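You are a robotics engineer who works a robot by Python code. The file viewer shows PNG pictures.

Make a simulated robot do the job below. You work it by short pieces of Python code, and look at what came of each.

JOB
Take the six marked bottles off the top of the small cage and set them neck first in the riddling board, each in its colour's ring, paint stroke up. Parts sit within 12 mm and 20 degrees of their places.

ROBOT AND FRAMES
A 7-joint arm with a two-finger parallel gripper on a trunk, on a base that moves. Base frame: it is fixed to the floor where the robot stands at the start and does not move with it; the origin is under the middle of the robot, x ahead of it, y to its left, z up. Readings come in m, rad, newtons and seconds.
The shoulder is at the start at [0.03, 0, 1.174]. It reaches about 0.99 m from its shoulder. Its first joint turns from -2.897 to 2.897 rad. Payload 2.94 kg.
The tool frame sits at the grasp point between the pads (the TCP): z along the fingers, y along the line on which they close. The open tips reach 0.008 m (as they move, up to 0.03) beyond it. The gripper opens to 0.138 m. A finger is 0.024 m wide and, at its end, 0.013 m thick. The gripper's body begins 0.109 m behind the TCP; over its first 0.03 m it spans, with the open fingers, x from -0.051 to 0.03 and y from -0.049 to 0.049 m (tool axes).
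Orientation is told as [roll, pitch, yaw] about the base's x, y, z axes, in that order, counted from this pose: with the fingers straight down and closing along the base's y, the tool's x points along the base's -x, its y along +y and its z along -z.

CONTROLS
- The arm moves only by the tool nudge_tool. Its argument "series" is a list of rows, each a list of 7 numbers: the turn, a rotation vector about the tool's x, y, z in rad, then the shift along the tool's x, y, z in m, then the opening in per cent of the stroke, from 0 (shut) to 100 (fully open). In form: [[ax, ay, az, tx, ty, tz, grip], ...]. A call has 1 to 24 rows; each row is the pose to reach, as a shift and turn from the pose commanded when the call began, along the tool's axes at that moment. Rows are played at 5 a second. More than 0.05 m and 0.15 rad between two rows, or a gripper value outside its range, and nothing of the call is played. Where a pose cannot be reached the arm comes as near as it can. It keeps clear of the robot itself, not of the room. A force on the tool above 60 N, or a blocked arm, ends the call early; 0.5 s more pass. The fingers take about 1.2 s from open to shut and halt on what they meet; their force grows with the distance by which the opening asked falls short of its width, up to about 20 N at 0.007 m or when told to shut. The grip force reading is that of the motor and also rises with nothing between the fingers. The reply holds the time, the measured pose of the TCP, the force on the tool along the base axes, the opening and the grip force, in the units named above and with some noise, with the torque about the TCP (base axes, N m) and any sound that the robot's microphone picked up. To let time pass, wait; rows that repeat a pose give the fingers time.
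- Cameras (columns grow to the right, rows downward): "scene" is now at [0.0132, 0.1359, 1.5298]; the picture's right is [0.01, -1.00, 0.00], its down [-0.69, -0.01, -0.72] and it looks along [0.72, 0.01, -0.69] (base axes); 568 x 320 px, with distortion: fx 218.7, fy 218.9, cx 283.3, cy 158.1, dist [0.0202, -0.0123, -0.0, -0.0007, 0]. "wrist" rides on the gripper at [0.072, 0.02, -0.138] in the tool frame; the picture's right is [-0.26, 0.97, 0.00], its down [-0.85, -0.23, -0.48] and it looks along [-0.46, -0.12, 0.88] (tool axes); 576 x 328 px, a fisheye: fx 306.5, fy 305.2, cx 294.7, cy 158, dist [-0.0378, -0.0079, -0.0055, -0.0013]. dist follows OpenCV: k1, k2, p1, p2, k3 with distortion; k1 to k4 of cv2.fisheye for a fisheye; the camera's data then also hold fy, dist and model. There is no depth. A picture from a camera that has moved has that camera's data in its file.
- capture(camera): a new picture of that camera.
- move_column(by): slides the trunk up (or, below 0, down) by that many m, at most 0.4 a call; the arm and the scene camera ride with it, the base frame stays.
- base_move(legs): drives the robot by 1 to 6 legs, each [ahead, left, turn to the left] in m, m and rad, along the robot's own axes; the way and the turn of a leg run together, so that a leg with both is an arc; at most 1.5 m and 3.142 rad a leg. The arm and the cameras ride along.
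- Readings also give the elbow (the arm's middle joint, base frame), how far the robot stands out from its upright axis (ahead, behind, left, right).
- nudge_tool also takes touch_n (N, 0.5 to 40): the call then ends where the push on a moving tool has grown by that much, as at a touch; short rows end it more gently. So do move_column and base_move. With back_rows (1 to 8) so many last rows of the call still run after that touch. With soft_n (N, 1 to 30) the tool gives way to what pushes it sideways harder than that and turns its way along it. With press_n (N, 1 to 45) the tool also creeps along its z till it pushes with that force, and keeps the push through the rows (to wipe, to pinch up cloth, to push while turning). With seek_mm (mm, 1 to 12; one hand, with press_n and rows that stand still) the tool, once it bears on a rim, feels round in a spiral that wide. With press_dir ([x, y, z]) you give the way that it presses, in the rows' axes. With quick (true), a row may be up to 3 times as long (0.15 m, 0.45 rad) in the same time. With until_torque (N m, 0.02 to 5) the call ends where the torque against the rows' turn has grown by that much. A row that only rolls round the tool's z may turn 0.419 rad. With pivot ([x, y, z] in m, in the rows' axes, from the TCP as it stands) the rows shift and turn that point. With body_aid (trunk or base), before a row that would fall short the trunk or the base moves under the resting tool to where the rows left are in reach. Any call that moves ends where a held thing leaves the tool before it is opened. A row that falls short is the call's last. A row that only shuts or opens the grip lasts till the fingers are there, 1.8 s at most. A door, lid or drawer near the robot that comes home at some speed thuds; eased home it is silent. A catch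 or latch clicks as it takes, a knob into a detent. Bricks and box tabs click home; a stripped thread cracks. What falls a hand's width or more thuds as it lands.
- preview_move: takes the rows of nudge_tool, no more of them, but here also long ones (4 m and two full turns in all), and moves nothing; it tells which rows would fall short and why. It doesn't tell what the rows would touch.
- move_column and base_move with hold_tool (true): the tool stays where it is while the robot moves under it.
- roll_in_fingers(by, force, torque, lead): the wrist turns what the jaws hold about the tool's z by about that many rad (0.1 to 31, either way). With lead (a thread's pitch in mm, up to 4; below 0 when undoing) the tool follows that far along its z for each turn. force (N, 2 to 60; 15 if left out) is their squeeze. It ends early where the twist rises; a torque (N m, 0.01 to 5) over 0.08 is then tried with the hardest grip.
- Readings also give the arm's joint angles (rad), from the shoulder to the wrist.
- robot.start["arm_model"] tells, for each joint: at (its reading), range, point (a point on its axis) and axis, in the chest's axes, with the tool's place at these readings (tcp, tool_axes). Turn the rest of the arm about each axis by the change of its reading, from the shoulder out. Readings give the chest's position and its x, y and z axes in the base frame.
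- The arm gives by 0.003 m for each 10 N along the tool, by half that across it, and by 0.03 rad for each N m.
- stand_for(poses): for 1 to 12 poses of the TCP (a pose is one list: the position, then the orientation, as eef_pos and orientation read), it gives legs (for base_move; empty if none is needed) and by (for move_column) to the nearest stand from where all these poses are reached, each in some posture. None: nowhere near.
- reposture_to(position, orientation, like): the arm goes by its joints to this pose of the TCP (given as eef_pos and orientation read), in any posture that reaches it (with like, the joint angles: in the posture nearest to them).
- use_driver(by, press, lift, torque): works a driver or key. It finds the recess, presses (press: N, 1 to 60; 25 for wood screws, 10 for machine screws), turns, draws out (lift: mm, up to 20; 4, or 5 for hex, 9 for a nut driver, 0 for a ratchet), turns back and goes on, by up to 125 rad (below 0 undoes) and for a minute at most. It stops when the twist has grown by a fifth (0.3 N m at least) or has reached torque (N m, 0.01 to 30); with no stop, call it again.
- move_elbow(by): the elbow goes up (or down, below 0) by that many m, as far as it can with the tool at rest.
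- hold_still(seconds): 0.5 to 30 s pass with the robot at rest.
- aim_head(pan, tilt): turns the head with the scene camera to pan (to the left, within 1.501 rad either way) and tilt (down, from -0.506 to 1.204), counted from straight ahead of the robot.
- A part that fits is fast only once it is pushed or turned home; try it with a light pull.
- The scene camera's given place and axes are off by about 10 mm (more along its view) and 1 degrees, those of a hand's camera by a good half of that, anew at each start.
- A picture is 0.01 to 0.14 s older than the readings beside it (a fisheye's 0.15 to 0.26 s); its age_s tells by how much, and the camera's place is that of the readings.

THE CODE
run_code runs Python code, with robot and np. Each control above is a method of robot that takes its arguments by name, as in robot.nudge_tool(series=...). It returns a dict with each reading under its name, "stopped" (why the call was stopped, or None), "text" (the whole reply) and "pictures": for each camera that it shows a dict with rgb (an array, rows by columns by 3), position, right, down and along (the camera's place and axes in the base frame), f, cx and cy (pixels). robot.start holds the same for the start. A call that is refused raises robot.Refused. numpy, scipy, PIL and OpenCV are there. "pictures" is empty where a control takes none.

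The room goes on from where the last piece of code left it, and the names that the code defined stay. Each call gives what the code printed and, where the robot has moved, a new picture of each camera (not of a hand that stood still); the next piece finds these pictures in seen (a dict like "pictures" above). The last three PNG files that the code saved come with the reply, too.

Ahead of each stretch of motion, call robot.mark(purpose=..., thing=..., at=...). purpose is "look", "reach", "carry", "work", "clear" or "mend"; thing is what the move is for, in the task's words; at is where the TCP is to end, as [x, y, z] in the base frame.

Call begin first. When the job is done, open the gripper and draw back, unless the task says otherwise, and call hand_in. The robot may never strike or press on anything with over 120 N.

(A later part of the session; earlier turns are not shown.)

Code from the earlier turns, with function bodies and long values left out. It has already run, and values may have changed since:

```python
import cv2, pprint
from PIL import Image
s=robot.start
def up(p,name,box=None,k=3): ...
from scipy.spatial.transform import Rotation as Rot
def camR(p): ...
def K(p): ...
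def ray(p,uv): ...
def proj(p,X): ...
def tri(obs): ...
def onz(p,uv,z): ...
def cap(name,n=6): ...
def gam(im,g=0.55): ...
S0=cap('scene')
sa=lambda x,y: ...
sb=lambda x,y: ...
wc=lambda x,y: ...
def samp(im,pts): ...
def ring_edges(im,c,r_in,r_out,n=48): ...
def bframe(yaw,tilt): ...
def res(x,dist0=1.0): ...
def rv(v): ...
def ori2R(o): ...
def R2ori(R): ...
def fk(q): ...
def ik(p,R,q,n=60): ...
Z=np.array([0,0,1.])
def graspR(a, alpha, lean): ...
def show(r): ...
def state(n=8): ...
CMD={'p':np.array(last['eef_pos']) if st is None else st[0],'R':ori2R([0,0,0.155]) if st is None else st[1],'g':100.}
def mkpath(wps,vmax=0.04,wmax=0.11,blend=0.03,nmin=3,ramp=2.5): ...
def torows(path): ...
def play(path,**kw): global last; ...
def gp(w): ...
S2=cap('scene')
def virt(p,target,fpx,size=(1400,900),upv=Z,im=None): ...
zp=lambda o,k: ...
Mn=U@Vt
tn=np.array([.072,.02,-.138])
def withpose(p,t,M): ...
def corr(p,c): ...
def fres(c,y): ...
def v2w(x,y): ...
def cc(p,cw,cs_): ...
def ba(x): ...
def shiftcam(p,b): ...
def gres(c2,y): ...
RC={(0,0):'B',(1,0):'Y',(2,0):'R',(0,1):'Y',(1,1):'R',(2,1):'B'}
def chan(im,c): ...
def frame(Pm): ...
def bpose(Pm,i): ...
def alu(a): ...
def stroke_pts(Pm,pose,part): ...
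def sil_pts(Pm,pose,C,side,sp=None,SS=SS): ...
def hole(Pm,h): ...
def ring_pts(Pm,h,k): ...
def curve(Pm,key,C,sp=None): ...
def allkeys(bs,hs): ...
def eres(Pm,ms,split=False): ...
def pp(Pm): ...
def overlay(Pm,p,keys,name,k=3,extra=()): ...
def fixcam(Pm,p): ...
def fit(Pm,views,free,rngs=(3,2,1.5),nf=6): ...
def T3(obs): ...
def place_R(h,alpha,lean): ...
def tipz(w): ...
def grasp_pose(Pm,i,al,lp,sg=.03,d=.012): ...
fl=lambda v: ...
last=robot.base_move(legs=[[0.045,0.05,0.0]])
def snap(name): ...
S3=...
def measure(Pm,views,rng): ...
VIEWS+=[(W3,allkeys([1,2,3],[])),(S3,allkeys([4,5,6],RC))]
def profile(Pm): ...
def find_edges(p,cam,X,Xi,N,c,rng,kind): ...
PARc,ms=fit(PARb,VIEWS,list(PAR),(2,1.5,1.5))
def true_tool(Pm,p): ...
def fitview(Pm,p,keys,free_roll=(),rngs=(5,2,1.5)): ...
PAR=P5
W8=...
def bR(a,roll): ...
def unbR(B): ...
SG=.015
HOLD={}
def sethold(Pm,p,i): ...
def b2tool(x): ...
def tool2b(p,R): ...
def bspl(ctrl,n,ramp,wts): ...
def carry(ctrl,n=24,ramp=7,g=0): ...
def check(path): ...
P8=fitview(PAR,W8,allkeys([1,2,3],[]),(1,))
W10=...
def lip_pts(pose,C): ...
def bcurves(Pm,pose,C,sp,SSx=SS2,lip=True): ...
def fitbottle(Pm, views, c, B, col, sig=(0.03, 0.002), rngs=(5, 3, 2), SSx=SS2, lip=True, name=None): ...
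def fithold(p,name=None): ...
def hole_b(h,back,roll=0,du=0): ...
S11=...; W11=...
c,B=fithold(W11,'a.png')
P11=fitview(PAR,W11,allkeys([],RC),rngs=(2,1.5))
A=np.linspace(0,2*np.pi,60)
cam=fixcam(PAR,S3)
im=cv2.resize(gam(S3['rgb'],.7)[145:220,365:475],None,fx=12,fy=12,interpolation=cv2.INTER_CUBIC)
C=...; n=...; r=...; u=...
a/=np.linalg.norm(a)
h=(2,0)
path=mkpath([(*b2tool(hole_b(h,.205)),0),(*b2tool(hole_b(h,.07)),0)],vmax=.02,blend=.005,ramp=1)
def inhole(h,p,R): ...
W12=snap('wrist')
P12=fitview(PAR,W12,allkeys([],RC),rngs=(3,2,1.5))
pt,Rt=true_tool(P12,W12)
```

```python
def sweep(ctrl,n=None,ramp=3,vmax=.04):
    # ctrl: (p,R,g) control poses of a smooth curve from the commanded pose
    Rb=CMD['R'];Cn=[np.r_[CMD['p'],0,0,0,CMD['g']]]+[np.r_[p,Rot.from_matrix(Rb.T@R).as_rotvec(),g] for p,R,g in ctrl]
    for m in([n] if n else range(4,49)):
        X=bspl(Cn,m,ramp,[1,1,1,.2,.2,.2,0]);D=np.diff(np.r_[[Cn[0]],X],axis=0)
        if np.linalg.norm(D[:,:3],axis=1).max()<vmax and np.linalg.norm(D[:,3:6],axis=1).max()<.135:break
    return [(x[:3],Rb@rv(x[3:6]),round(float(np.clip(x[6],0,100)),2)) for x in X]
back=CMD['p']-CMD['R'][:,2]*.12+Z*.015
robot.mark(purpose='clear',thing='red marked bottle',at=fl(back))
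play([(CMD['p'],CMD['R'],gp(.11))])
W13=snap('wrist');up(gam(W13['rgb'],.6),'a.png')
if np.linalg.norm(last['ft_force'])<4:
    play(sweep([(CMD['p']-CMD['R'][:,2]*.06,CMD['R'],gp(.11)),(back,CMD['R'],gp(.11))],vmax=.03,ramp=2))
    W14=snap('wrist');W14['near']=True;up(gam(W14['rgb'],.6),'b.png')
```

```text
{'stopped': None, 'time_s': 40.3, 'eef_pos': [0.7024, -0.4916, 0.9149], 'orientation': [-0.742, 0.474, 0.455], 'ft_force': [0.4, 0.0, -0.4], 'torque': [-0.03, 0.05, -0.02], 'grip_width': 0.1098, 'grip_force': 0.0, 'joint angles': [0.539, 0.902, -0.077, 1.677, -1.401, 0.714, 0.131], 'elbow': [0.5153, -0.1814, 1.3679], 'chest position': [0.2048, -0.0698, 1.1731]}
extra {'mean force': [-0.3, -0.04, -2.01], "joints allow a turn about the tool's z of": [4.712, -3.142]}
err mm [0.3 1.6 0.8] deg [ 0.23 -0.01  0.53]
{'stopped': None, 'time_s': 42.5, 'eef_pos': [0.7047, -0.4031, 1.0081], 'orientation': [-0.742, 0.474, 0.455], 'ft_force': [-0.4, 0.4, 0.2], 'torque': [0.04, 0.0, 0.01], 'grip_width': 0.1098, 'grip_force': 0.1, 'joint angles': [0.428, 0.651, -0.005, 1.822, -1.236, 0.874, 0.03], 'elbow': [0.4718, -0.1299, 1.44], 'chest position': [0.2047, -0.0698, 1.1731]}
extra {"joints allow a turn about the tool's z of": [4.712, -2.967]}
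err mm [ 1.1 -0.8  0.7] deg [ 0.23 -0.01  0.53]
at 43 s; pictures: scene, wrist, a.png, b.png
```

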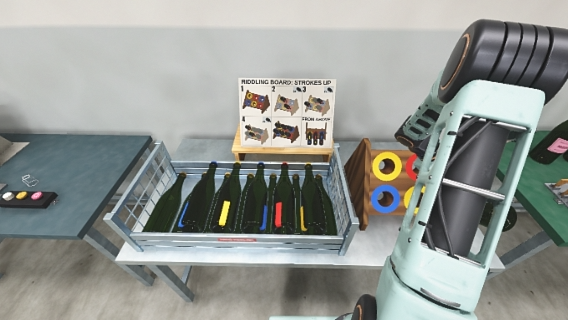

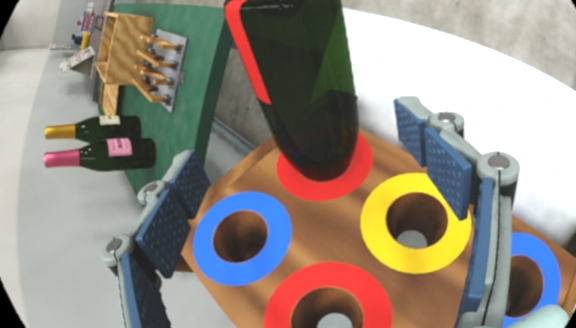

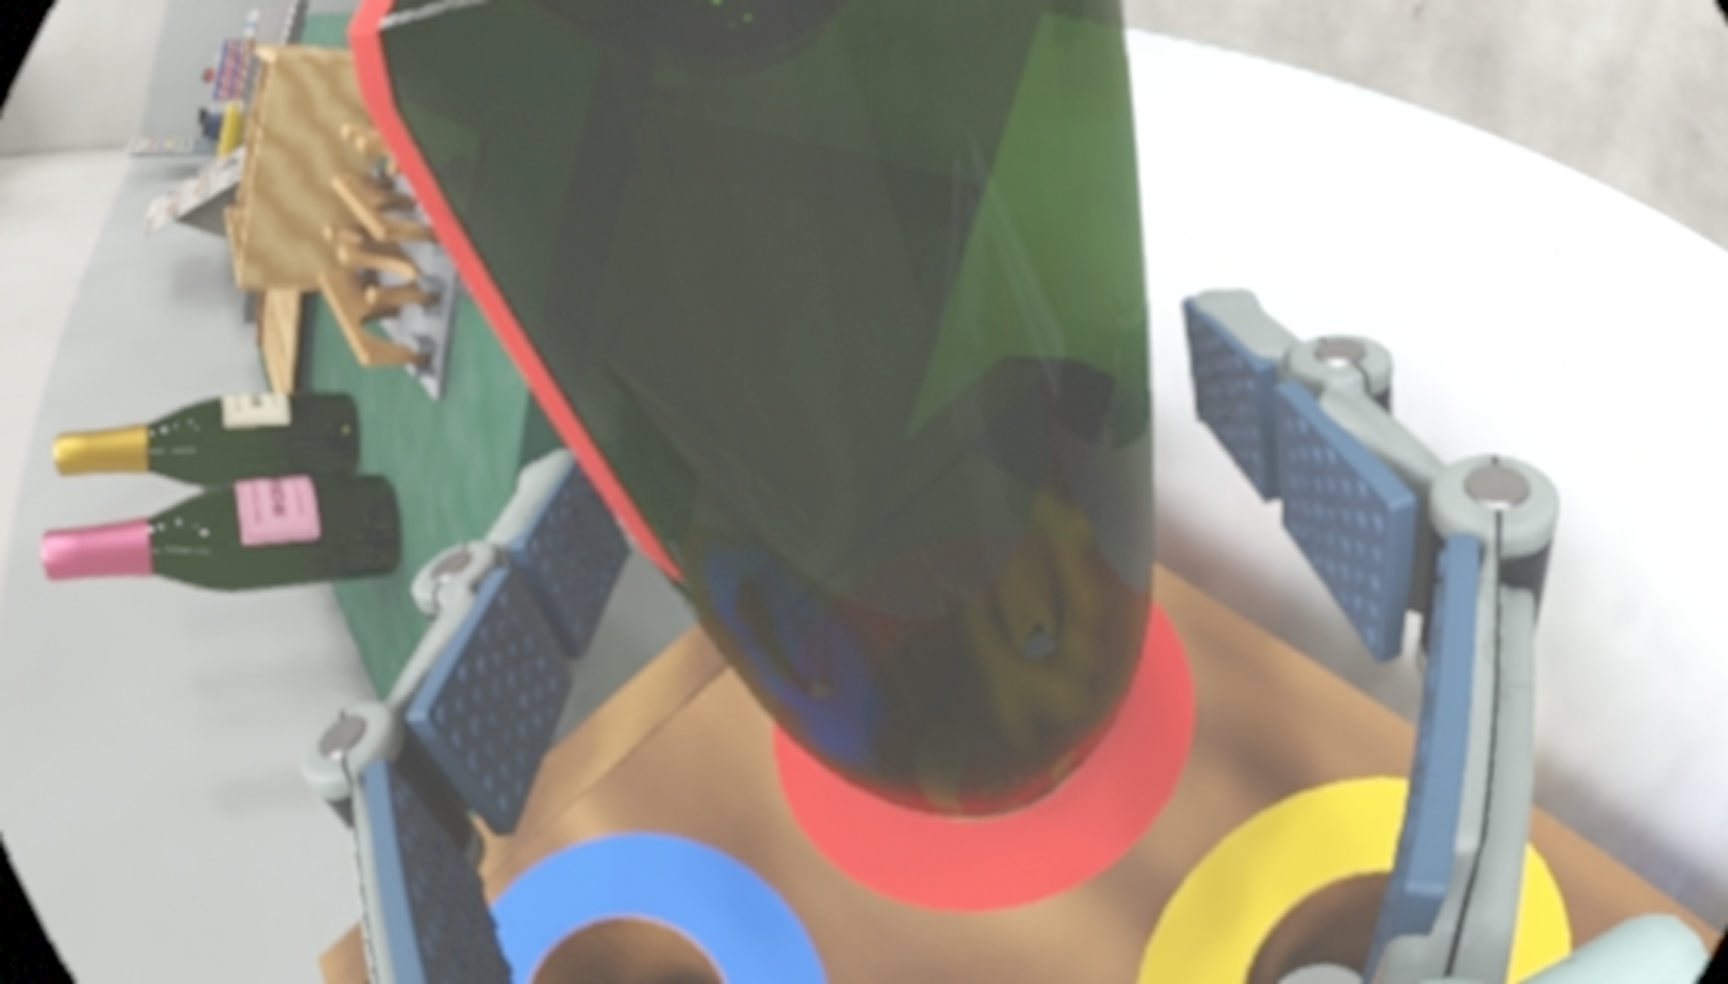

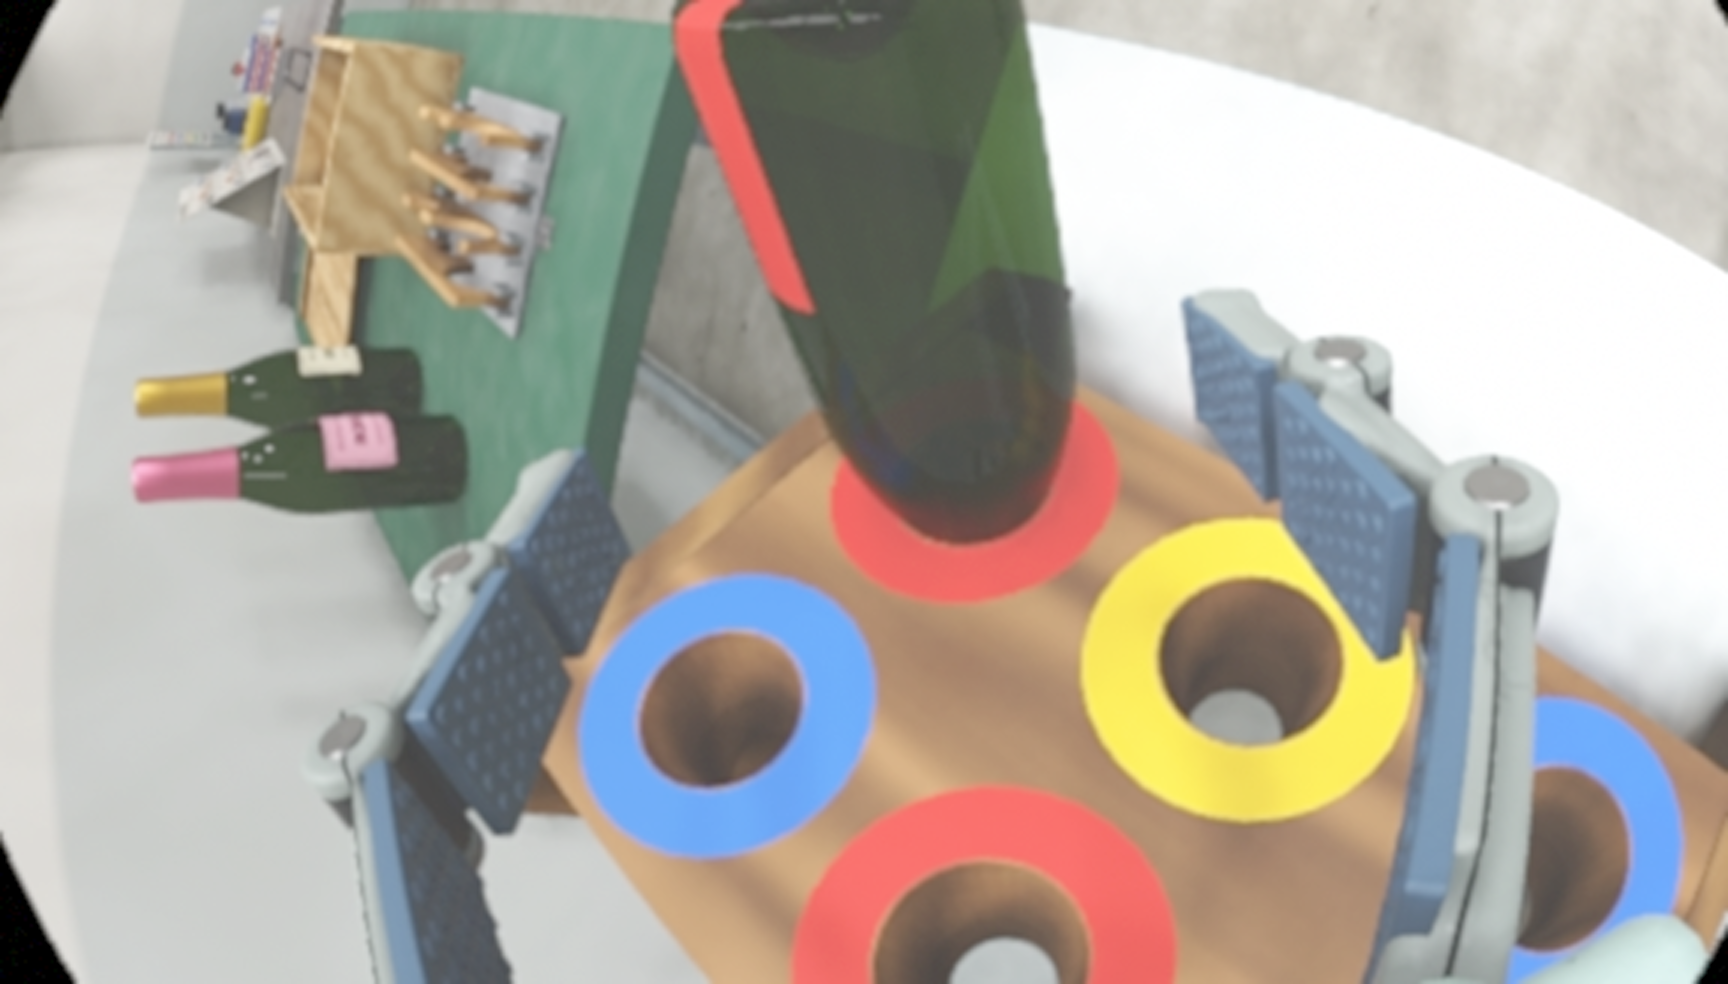

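```python
for o_,tq,F in(([-0.136,-0.34,0.192],[-.01,.04],15.5),([-0.738,-0.024,0.384],[.1,.01],15.5),([-0.76,0.477,0.453],[.1,-.04],15.5)):
    R=ori2R(o_);d=np.array([tq[1],-tq[0]])/F-(R@HOLD['c'])[:2];a=(R@HOLD['B'][:,0])[:2];print('CoM s',SG+d@a/(a@a))
Pn={k:v.copy() for k,v in PARc.items()}
VIEWS2=VIEWS+[(W10,[('st',i,k) for i in(4,5,6) for k in range(3)]),(W11,allkeys([],RC)),(W12,allkeys([],RC)),(W14,allkeys([],RC)),(S11,allkeys([2,3,4,5,6],RC))]
for p,_ in VIEWS2: Pn.setdefault(p['id'],np.zeros(6))
Pn,ms=fit(Pn,VIEWS2,list(Pn),(3,1.5),nf=4);pp(Pn)
PAR=Pn;fw,lf=frame(PAR)
def placed(h,views,name=None,roll0=0):
    C,r,u,n=hole(PAR,h)
    c,B=fitbottle(PAR,views,C-n*.1,bR(n,np.radians(roll0)),RC[h],sig=(.03,.004),SSx=np.arange(-.06,.09,.004),lip=False,name=name)
    a,ro=unbR(B);M=np.stack([r,u,n]);print(h,'balance pt',(1000*M@(c-C)).round(1),'axis',(M@a).round(3),'roll',np.degrees(ro).round(1))
placed((2,0),[(W14,fixcam(PAR,W14))],'a.png')
```

```text
CoM s 0.011918161558474187
CoM s 0.01087733700053578
CoM s 0.01052614867546102
3 294 [(382, 0.1), (125, 0.12), (259, 0.11), (190, 0.2), (268, 0.08), (262, 0.2), (96, 0.13), (320, 0.09), (59, 0.13), (47, 0.17), (44, 0.28), (164, 0.56), (302, 0.1)]
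1.5 249 [(381, 0.12), (125, 0.13), (259, 0.11), (189, 0.2), (267, 0.09), (261, 0.21), (95, 0.11), (317, 0.08), (60, 0.15), (47, 0.12), (45, 0.28), (164, 0.16), (303, 0.11)]
cw [ 0.006   0.0071  0.0004 -0.0026 -0.0002  0.0122]
cs [ 0.0006  0.0102  0.0006 -0.002   0.0021 -0.0096]
fy [0.0157 0.0115 0.0125 0.0139 0.0355 0.0147 0.0759 0.0021 0.0724 0.0957 0.0076]
b [ 0.0012 -0.0007 -0.0001]
cage [0.1405 0.8468 0.2515 0.104  0.0434 0.0109]
s [0.6478 0.6482 0.6477 0.648  0.648  0.6476]
roll [-38.5682  47.165  -11.2722 -65.6106  24.7359  69.5505]
prof [0.0003 0.0029 0.0078 0.0158 0.0225 0.0277 0.0284]
board [ 0.1413  0.699   0.7444 -0.2427  0.8443  0.125   0.1248  0.0307  0.0549]
v0 [-0.0002 -0.0001  0.0003 -0.0001 -0.     -0.0004]
v1 [-0.0008 -0.     -0.0007 -0.0001  0.0004  0.0003]
v2 [ 0.0004  0.0007  0.0002  0.0001 -0.0001  0.0003]
v3 [ 0.0024 -0.0014  0.0036  0.0014 -0.0022 -0.0011]
v4 [ 0.0003  0.0004 -0.0001  0.0002 -0.0001  0.0002]
v5 [-0.0004 -0.0014 -0.0025 -0.0005 -0.0004  0.0001]
v6 [-0.0003  0.0002 -0.0017 -0.0002  0.0014 -0.0008]
v7 [ 0.      0.0003 -0.0007  0.0004 -0.      0.0002]
v16 [-0.0001  0.0002 -0.0001 -0.0003 -0.0002  0.0002]
v17 [ 0.0008  0.0011 -0.0009  0.0012 -0.0005  0.0005]
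v19 [ 0.     -0.0004  0.0005 -0.0003  0.0007  0.0008]
v21 [-0.0009  0.0006  0.0011 -0.0003  0.0011 -0.0003]
v18 [ 0.0003  0.0005  0.0002  0.0004 -0.0002  0.0002]
yaw 8.050826328692457 [ 8.0949 40.05  ]
bottle fit 56 0.19 [ 1.6   0.59 -1.37] [-2.2  1.   0.2]
(2, 0) balance pt [  -1.     0.2 -102.2] axis [ 0.024 -0.011  1.   ] roll -0.4
at 43 s; pictures: a.png
```

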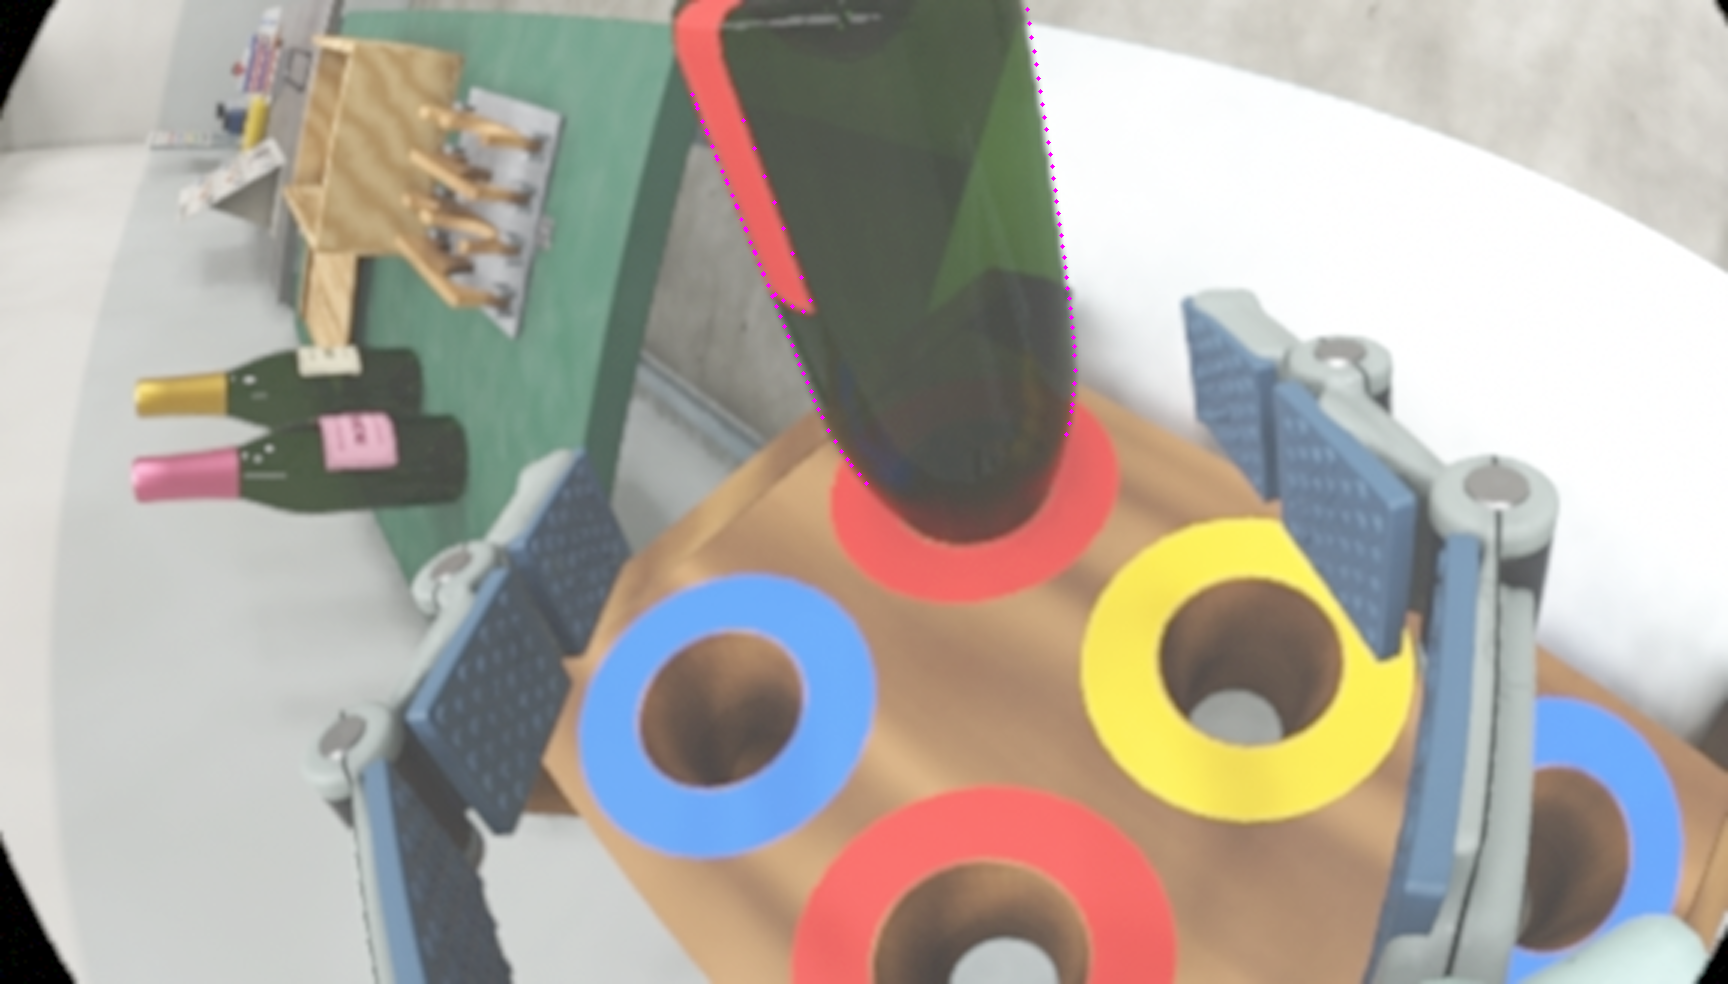

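```python
def boxpts(lo,hi,n=6):
    g=np.stack(np.meshgrid(*[np.linspace(a,b,n) for a,b in zip(lo,hi)]),-1).reshape(-1,3);return g
def cylpts(c,ax,r,h0,h1,nh=4,na=20):
    ax=ax/np.linalg.norm(ax);e=np.cross(ax,[.3,.5,.81]);e/=np.linalg.norm(e);e2=np.cross(ax,e);A=np.linspace(0,2*np.pi,na,endpoint=False)
    return np.concatenate([c+ax*hh+r*(np.cos(A)[:,None]*e+np.sin(A)[:,None]*e2) for hh in np.linspace(h0,h1,nh)])
def handparts(w):
    t=tipz(w);F=[]
    for sg in(-1,1):
        F+=[boxpts([-.012,sg*w/2,t-.07],[.012,sg*(w/2+.013),t],4),cylpts(np.array([0,sg*(w/2+.0139),t-.0355]),np.array([1.,0,0]),.0078,-.013,.013,3,12),cylpts(np.array([0,sg*(w/2+.0147),t-.076]),np.array([1.,0,0]),.008,-.013,.013,3,12)]
    return dict(fing=np.concatenate(F),body=boxpts([-.051,-.049,-.165],[.03,.049,-.109]),cam=boxpts([-.02,-.02,-.035],[.02,.02,.012],4)@Mn.T+tn,neck=cylpts(np.zeros(3),Z,.042,-.27,-.165,6))
for p,q,ch,nm in((S0,s['joint angles'],(np.array(s['chest position']),0.),'a.png'),(S2,[-0.646, 0.482, 0.51, 1.838, -0.969, 0.866, 1.73],(np.array([0.1688, -0.1232, 1.174]),.1554),'b.png')):
    a,B,pts,axs=fk(q);Rc=rv([0,0,ch[1]]);hp=handparts(.138 if p is S0 else .0957)
    ex=[(hp[k]@B.T+a)@Rc.T+ch[0] for k in('body','cam','neck')]+[cylpts(pts[5],axs[5],.042,-.04,.04,2,40)@Rc.T+ch[0]]
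    overlay(PAR,p,[],nm,extra=ex)
```

```text
at 43 s; pictures: a.png, b.png
```

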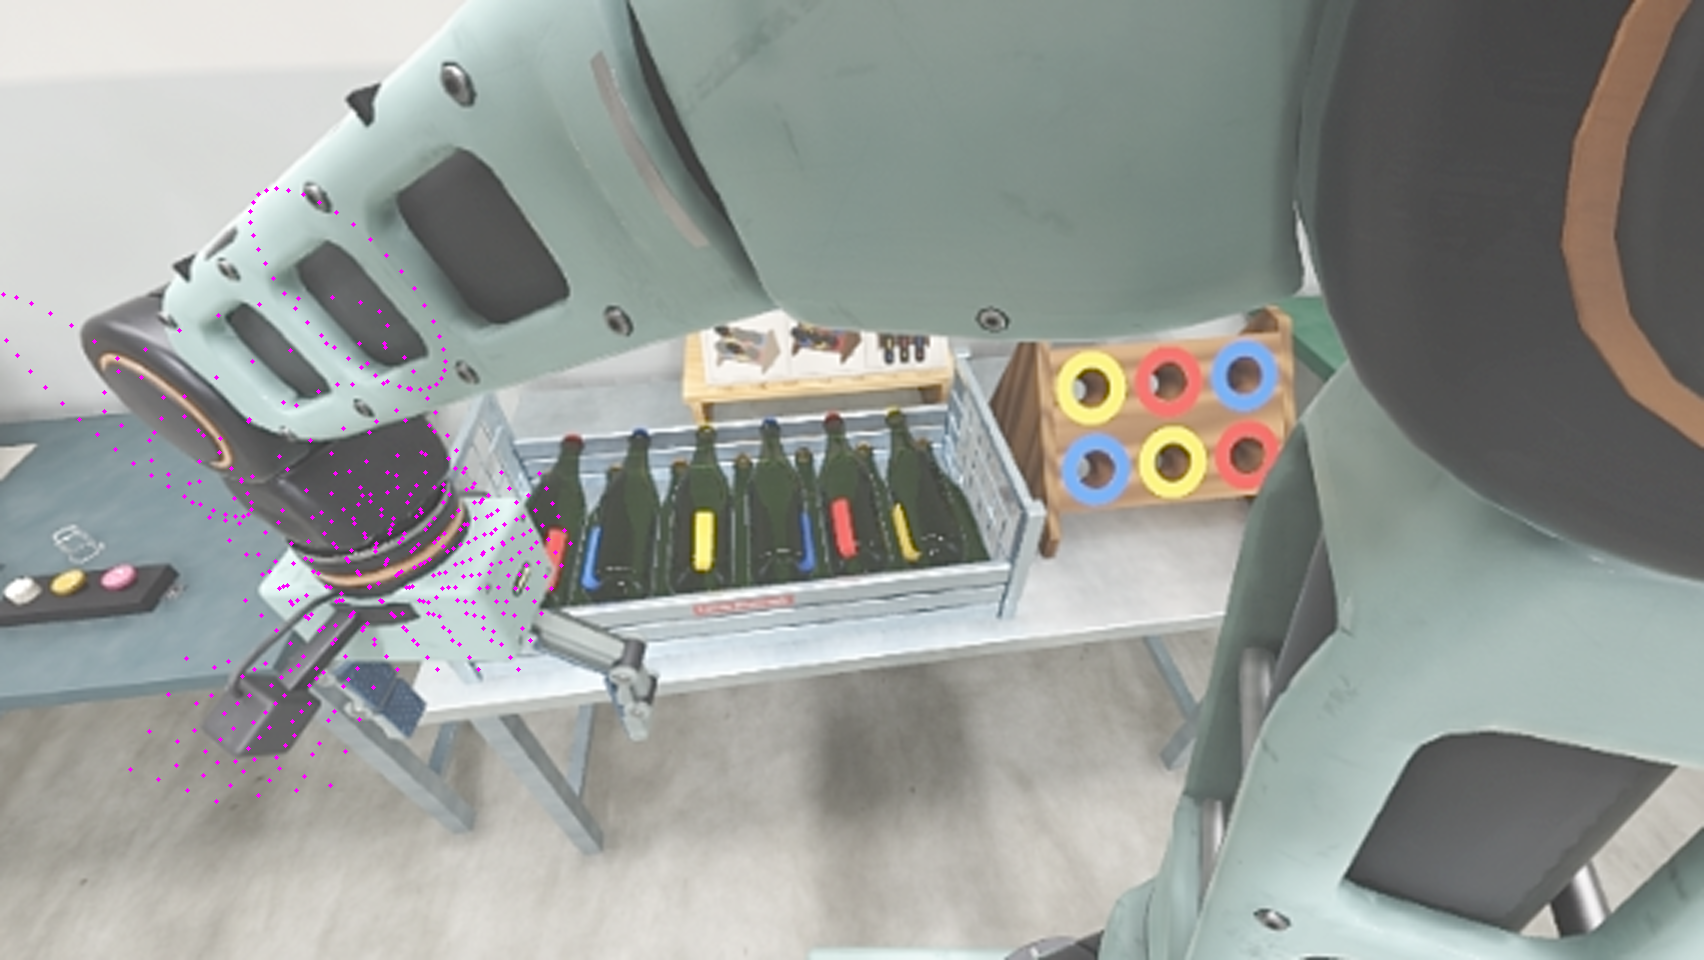

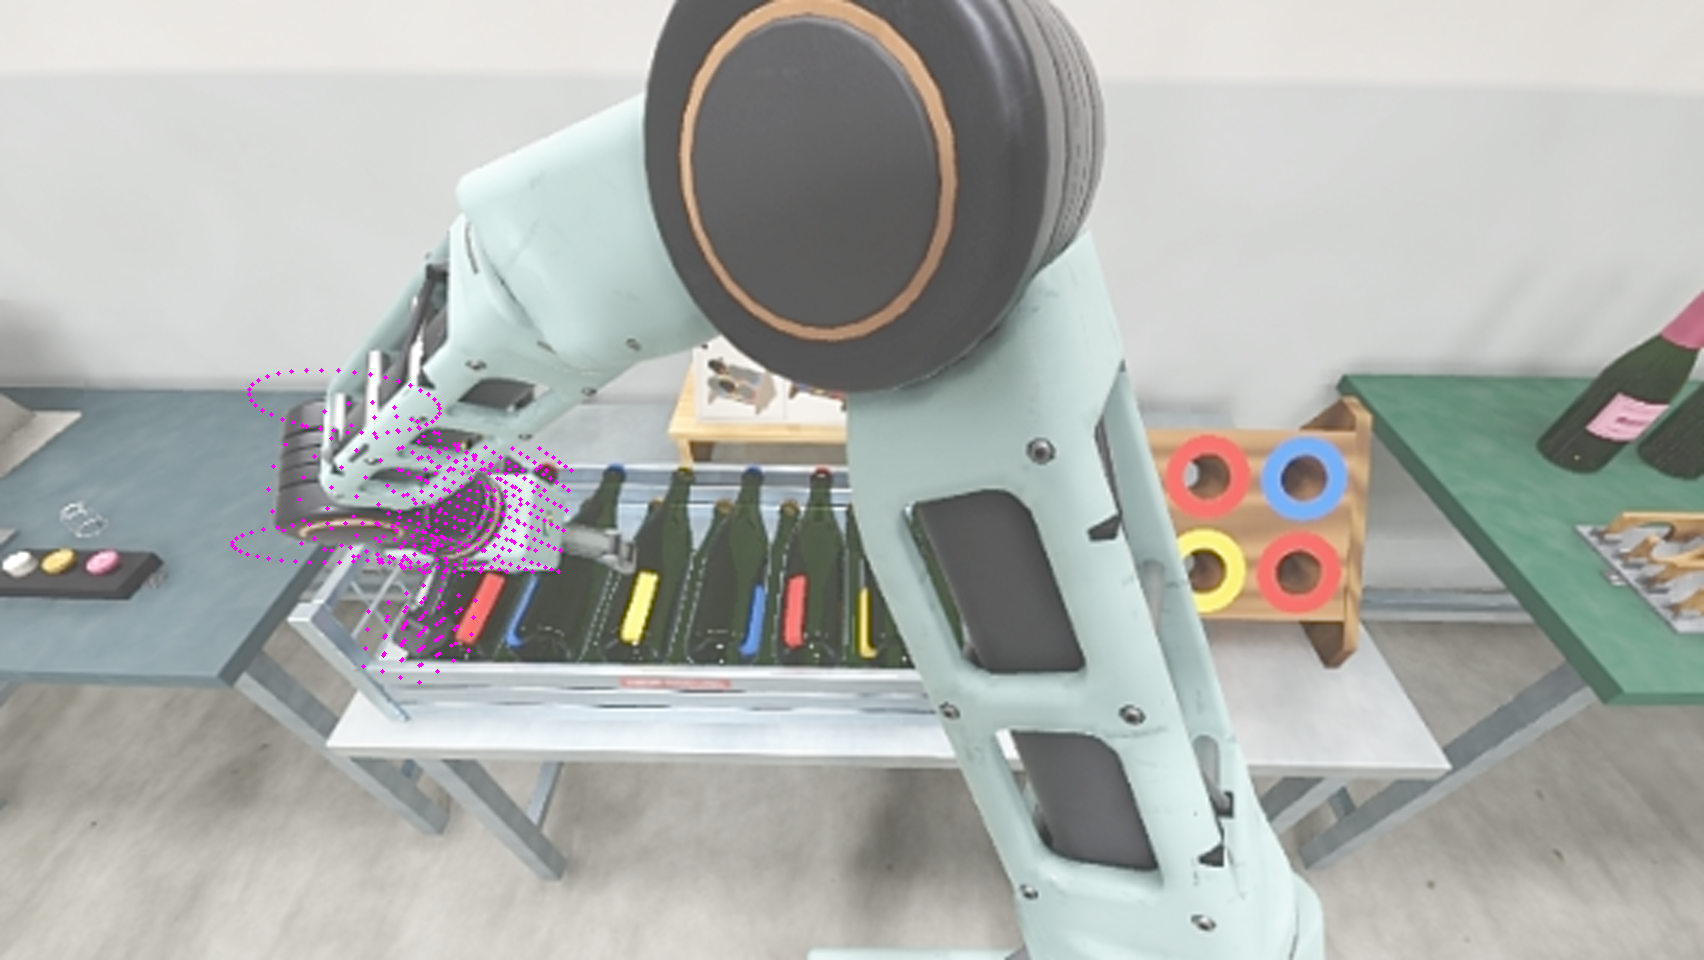

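```python
_hp=handparts
def handparts(w):
    d=_hp(w);d['neck']=cylpts(np.zeros(3),Z,.036,-.27,-.165,8);d['cam']=boxpts([-.016,-.016,-.028],[.016,.016,.012],4)@Mn.T+tn;d['body']=boxpts([-.051,-.05,-.172],[.03,.05,-.109],8)
    v=np.random.RandomState(0).randn(200,3);d['wrist']=v/np.linalg.norm(v,axis=1)[:,None]*.045-Z*.272;return d
SP=profile(PAR)
def d_bottle(X,c,a):
    s_=(X-c)@a+SG;rho=np.linalg.norm(X-c-np.outer(s_-SG,a),axis=1);dr=rho-SP(np.clip(s_,0,.205))-.0005;ds=np.maximum(-.087-s_,s_-.228)
    return np.where(ds>0,np.hypot(np.maximum(dr,0),ds),dr)
def d_box(Y,lo,hi):
    q=np.maximum(np.array(lo)-Y,Y-np.array(hi));return np.linalg.norm(np.maximum(q,0),axis=1)+np.minimum(q.max(1),0)
FILLED=[(2,0)];INCAGE=[2,3,4,5,6]
def clear(p,R,w,filled,incage,held=False):
    parts={k:v@R.T+p for k,v in handparts(w).items()}
    if held:
        c=p+R@HOLD['c'];a=R@HOLD['B'][:,0];parts['bottle']=np.concatenate([cylpts(c+a*(s_-SG),a,float(SP(np.clip(s_,0,.17))),0,0,1,12) for s_ in np.linspace(-.087,.228,16)])
    out=[];C,r,u,n=hole(PAR,(1,0))
    for k,X in parts.items():
        Y=X@np.stack([fw,lf,Z],1);Yb=(X-C)@np.stack([r,u,n],1)
        ob={'wallR':d_box(Y,[.53,-.185,.7],[.92,-.155,.95]),'wallL':d_box(Y,[.53,.56,.7],[.92,.59,.95]),'rail':d_box(Y,[.535,-.17,.7],[.555,.57,.845]),'sheet':d_box(Y,[.93,-.2,.7],[1.2,.35,1.25]),
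            'board':d_box(Yb,[-.2,-.075,0],[.2,.2,.06]),'sideL':d_box(Yb,[-.205,-.15,-.012],[-.18,.24,.2]),'sideR':d_box(Yb,[.18,-.15,-.012],[.205,.24,.2])}
        for h in filled: ob[h]=d_bottle(X,hole(PAR,h)[0]-n*.102,n)
        for i in incage: o,a,_=bpose(PAR,i);ob['b%d'%i]=d_bottle(X,o+SG*a,a)
        out+=[(round(float(v.min()*1000),1),k,o) for o,v in ob.items()]
    return sorted(out,key=lambda t:t[0])
def pathclear(path,held=False,w=None):
    best={}
    for j,(p,R,g) in enumerate(path):
        for d,k,o in clear(p,R,w or (.087 if held else g*.00138),FILLED,INCAGE,held):
            if d<best.get((k,o),(1e9,))[0]:best[k,o]=(d,j)
    print('clearance',sorted([(v[0],v[1],*k) for k,v in best.items()],key=lambda t:t[0])[:6]);return min(v[0] for v in best.values())
sh=np.array(last['chest position'])+.03*fw
fil=[(2,0)]
for i,h,opts in((2,(0,0),[(70,-40),(65,-40)]),(3,(1,0),[(70,18),(65,15)]),(6,(0,1),[(70,-76),(62,-76)]),(4,(2,1),[(70,72),(60,72),(60,68),(55,70)]),(5,(1,1),[(55,-17),(60,-17),(65,-17)])):
    for al,le in opts:
        C,_,_,n=hole(PAR,h);R=place_R(h,al,le);p=C-n*.105-R[:,2]*.011
        print(i,h,al,le,np.linalg.norm(p-R[:,2]*.272-sh).round(3),clear(p,R,.087,fil,[])[:3])
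    fil=fil+[h]
GO=gp(.0905)
def Wp(f_,l_,z_): return fw*f_+lf*l_+Z*z_
def slerp(Ra,Rb,t): return Ra@rv(t*Rot.from_matrix(Ra.T@Rb).as_rotvec())
pg,Rg=grasp_pose(PAR,2,68,7,sg=.011,d=.015);pre=pg-Rg[:,2]*.055
path=sweep([(CMD['p']-CMD['R'][:,2]*.1,CMD['R'],CMD['g']),(Wp(.62,0,1.08),slerp(CMD['R'],Rg,.7),gp(.1)),(pg-Rg[:,2]*.2,Rg,GO),(pre,Rg,GO)],vmax=.047)
print(len(path));pathclear(path)
robot.mark(purpose='reach',thing='blue marked bottle',at=fl(pg))
if check(path):
    play(path);Wn=snap('wrist');Wn['near']=True;Sn=snap('scene')
    Pv=fitview(PAR,Wn,allkeys([2,3,4],[]),(2,));overlay(Pv,Wn,allkeys([2,3],[]),'a.png');up(gam(Sn['rgb'],.7),'b.png')
    pt,Rt=true_tool(Pv,Wn);print(1000*Rt.T@(pg-pt),np.degrees(Rot.from_matrix(Rt.T@Rg).as_rotvec()))
```

```text
2 (0, 0) 70 -40 0.621 [(77.0, 'fing', 'sideL'), (88.8, 'fing', 'board'), (97.6, 'body', (2, 0))]
2 (0, 0) 65 -40 0.6 [(76.3, 'fing', 'sideL'), (88.0, 'fing', 'board'), (97.6, 'body', (2, 0))]
3 (1, 0) 70 18 0.568 [(10.9, 'fing', (0, 0)), (21.9, 'fing', (2, 0)), (50.1, 'body', (0, 0))]
3 (1, 0) 65 15 0.559 [(12.2, 'fing', (0, 0)), (21.9, 'fing', (2, 0)), (51.3, 'body', (0, 0))]
6 (0, 1) 70 -76 0.677 [(21.9, 'fing', (0, 0)), (45.8, 'fing', (1, 0)), (58.0, 'body', (1, 0))]
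6 (0, 1) 62 -76 0.644 [(21.7, 'fing', (0, 0)), (46.4, 'fing', (1, 0)), (57.4, 'body', (1, 0))]
4 (2, 1) 70 72 0.521 [(-5.4, 'wrist', (0, 1)), (-2.5, 'neck', (0, 1)), (11.6, 'body', (0, 1))]
4 (2, 1) 60 72 0.497 [(9.2, 'neck', (0, 1)), (10.4, 'wrist', (0, 1)), (16.4, 'body', (0, 1))]
4 (2, 1) 60 68 0.508 [(20.9, 'body', (0, 1)), (21.1, 'neck', (0, 1)), (21.7, 'fing', (2, 0))]
4 (2, 1) 55 70 0.493 [(21.4, 'fing', (2, 0)), (22.2, 'body', (0, 1)), (26.9, 'neck', (0, 1))]
5 (1, 1) 55 -17 0.673 [(9.8, 'fing', (2, 1)), (21.6, 'fing', (0, 1)), (38.7, 'body', (2, 1))]
5 (1, 1) 60 -17 0.693 [(10.4, 'fing', (2, 1)), (21.7, 'fing', (0, 1)), (43.2, 'body', (2, 1))]
5 (1, 1) 65 -17 0.713 [(11.1, 'fing', (2, 1)), (21.8, 'fing', (0, 1)), (47.7, 'body', (2, 1))]
24
clearance [(12.1, 23, 'fing', 'b2'), (20.2, 23, 'fing', 'b3'), (66.7, 7, 'fing', 'wallR'), (79.6, 0, 'fing', (2, 0)), (82.6, 22, 'fing', 'rail'), (106.6, 23, 'body', 'b2')]
every row is in reach
{'stopped': None, 'time_s': 47.7, 'eef_pos': [0.5704, 0.4499, 0.9105], 'orientation': [-0.134, -0.384, 0.197], 'ft_force': [-0.5, -1.0, -0.2], 'torque': [0.0, -0.02, 0.01], 'grip_width': 0.0906, 'grip_force': 0.0, 'joint angles': [-0.749, 0.922, 0.394, 1.447, -0.932, 0.93, 1.59], 'elbow': [0.4144, 0.1835, 1.3651], 'chest position': [0.2045, -0.0696, 1.1745]}
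extra {"joints allow a turn about the tool's z of": [2.618, -4.712]}
err mm [-7.3  1.8  3.6] deg [-0.09 -0.19  0.37]
fit 92 0.21 [-0.0007 -0.0005  0.0007 -0.0011  0.0004 -0.0011] roll [-38.6  49.7 -11.3 -65.6  24.7  69.6] s [0.6478 0.6488 0.6477 0.648  0.648  0.6476]
[-3.5579  0.5848 62.0585] [-0.1206  0.2417  0.2719]
at 48 s; pictures: scene, wrist, a.png, b.png
```

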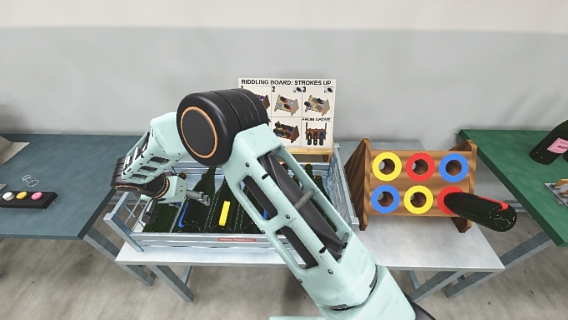

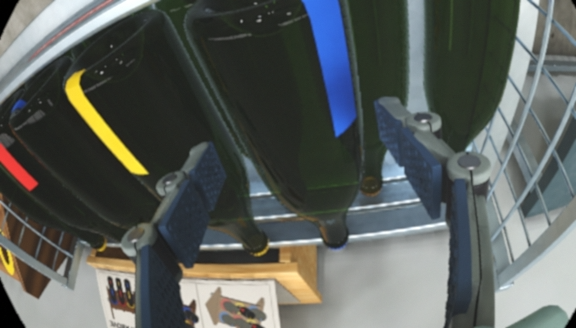

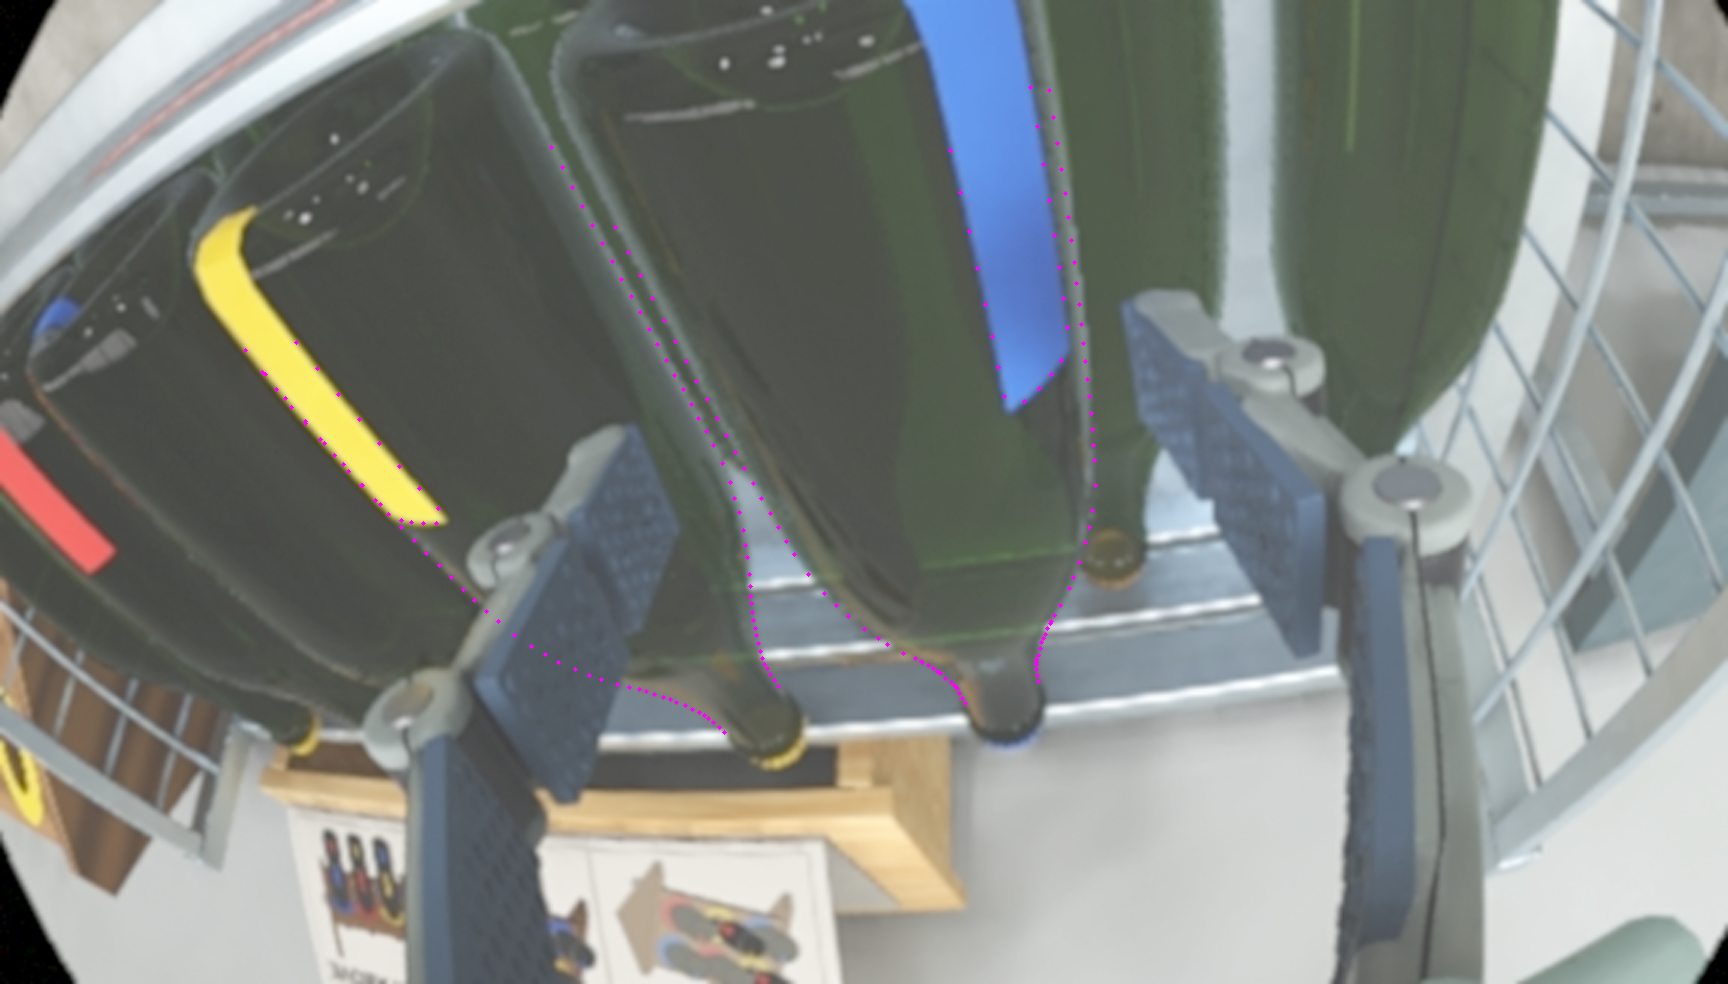

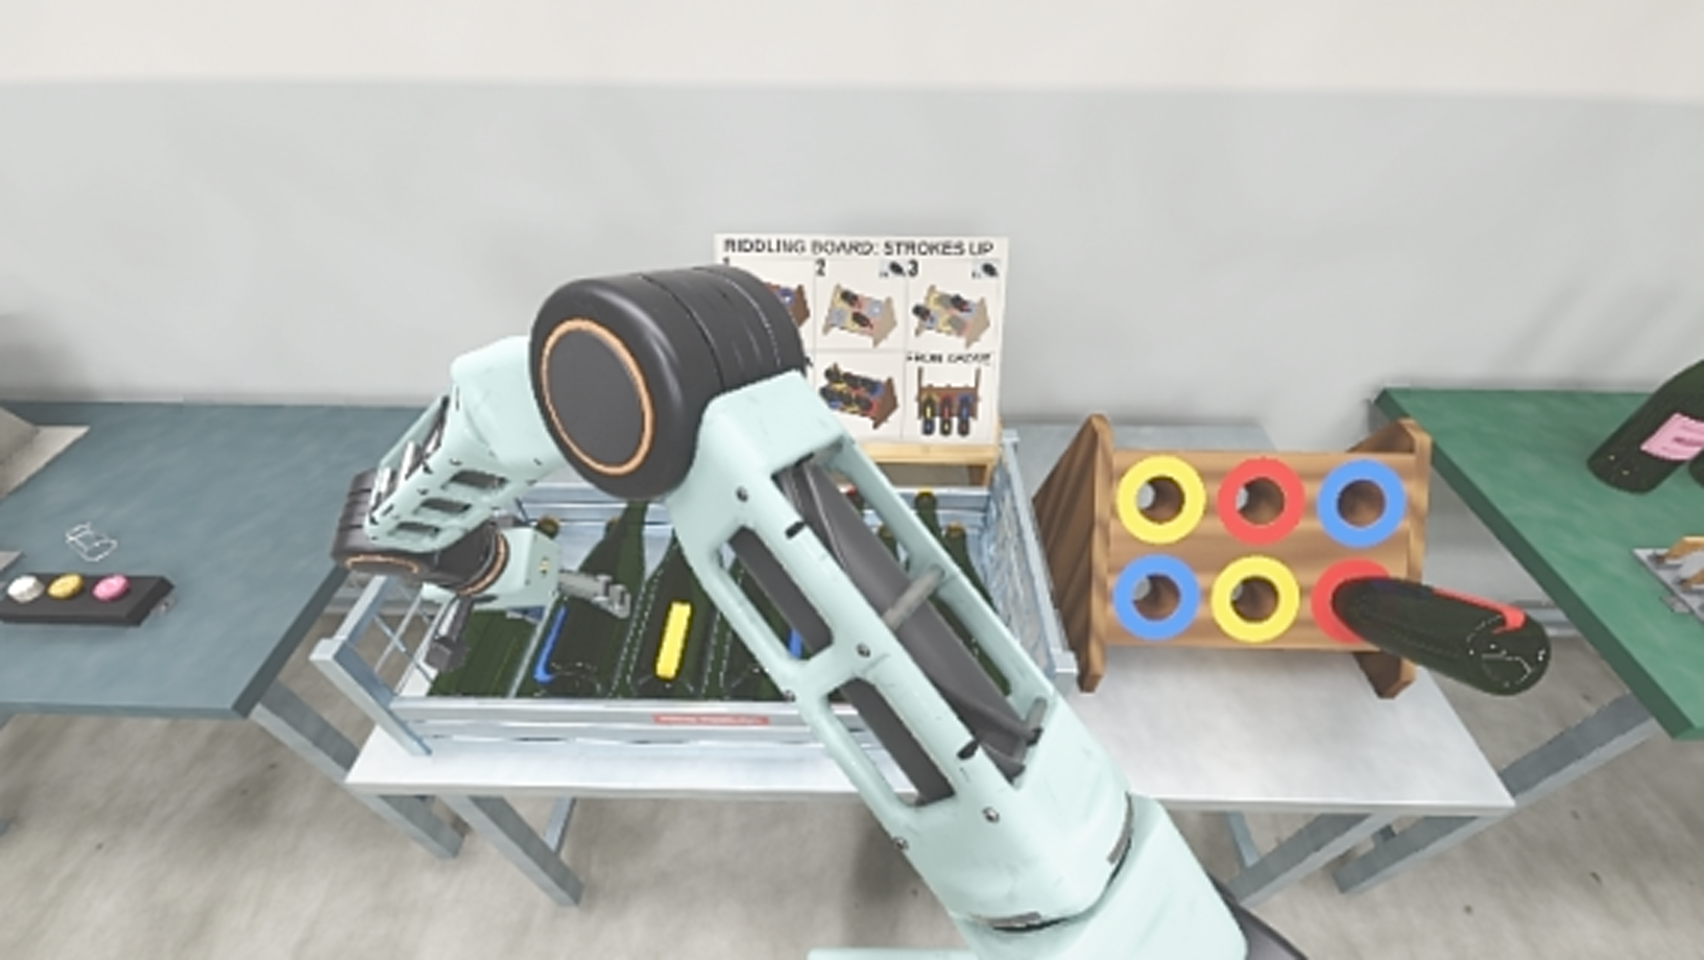

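```python
def descend(i,al,lp,d,thing,off=0.):
    global Pv,Wg,Pg
    pt,Rt=true_tool(Pv,Wn);CMD.update(p=pt,R=Rt)
    pg,Rg=grasp_pose(Pv,i,al,lp,sg=.012,d=d);pg=pg+Rg[:,1]*off
    robot.mark(purpose='reach',thing=thing,at=fl(pg))
    play(mkpath([(pg-Rg[:,2]*.036,Rg,CMD['g']),(pg,Rg,CMD['g'])],vmax=.02,blend=.005,ramp=1),touch_n=7)
    Wg=snap('wrist');Wg['near']=True;Pg=fitview(Pv,Wg,allkeys(INCAGE,[]));s_,d_,y_=seat(Pg,Wg,i)
    if abs(s_-.011)<.004 and d_>d-.0035:
        play([(CMD['p'],CMD['R'],0)])
        Wg=snap('wrist');Wg['near']=True;Pg=fitview(Pv,Wg,allkeys(INCAGE,[]));seat(Pg,Wg,i);sethold(Pg,Wg,i)
    overlay(Pg,Wg,allkeys(INCAGE,[]),'a.png')
def seat(Pm,p,i):
    pt,Rt=true_tool(Pm,p);o,a,_=bpose(Pm,i);o=Rt.T@(o-pt);a=Rt.T@a;s_=-o[0]/a[0];q=o+s_*a
    print('pads at s=%.1f mm, %.1f mm from the tips, side %.1f mm'%(1000*s_,1000*(tipz(.088)-q[2]),1000*q[1]));return s_,tipz(.088)-q[2],q[1]
descend(2,68,7,.015,'blue marked bottle')
```

```text
{'stopped': None, 'time_s': 50.6, 'eef_pos': [0.5984, 0.4475, 0.854], 'orientation': [-0.126, -0.384, 0.196], 'ft_force': [-0.3, 1.8, 1.3], 'torque': [0.01, 0.01, 0.04], 'grip_width': 0.0906, 'grip_force': 0.0, 'joint angles': [-0.726, 1.042, 0.368, 1.388, -0.995, 0.857, 1.602], 'elbow': [0.4346, 0.196, 1.3271], 'chest position': [0.2042, -0.0696, 1.1745]}
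extra {"joints allow a turn about the tool's z of": [2.618, -4.712]}
err mm [-2.1  2.4 -2.3] deg [ 0.33 -0.11  0.48]
fit 75 0.4 [-0.0018 -0.0007 -0.0022 -0.0014  0.002  -0.0026] roll [-38.6  49.7 -11.3 -65.6  24.7  69.6] s [0.6478 0.6488 0.6477 0.648  0.648  0.6476]
pads at s=12.0 mm, 13.5 mm from the tips, side 0.4 mm
{'stopped': None, 'time_s': 51.5, 'eef_pos': [0.5987, 0.4479, 0.8544], 'orientation': [-0.122, -0.383, 0.192], 'ft_force': [-1.1, 3.0, 2.7], 'torque': [0.19, 0.01, 0.0], 'grip_width': 0.0866, 'grip_force': 19.0, 'joint angles': [-0.724, 1.038, 0.367, 1.391, -0.995, 0.85, 1.604], 'elbow': [0.432, 0.1979, 1.3285], 'chest position': [0.2043, -0.0694, 1.1745]}
extra {'mean force': [-1.16, 2.69, 2.35], "joints allow a turn about the tool's z of": [2.618, -4.712]}
err mm [-1.8  2.8 -1.9] deg [ 0.53 -0.02  0.34]
fit 69 0.45 [-0.0024  0.0022 -0.0018 -0.002  -0.0006  0.0002] roll [-38.6  49.7 -11.3 -65.6  24.7  69.6] s [0.6478 0.6488 0.6477 0.648  0.648  0.6476]
pads at s=12.0 mm, 16.5 mm from the tips, side -0.4 mm
hold [-0.0028 -0.0004  0.0099] [-0.9245 -0.0085  0.3811]
at 52 s; pictures: scene, wrist, a.png
```

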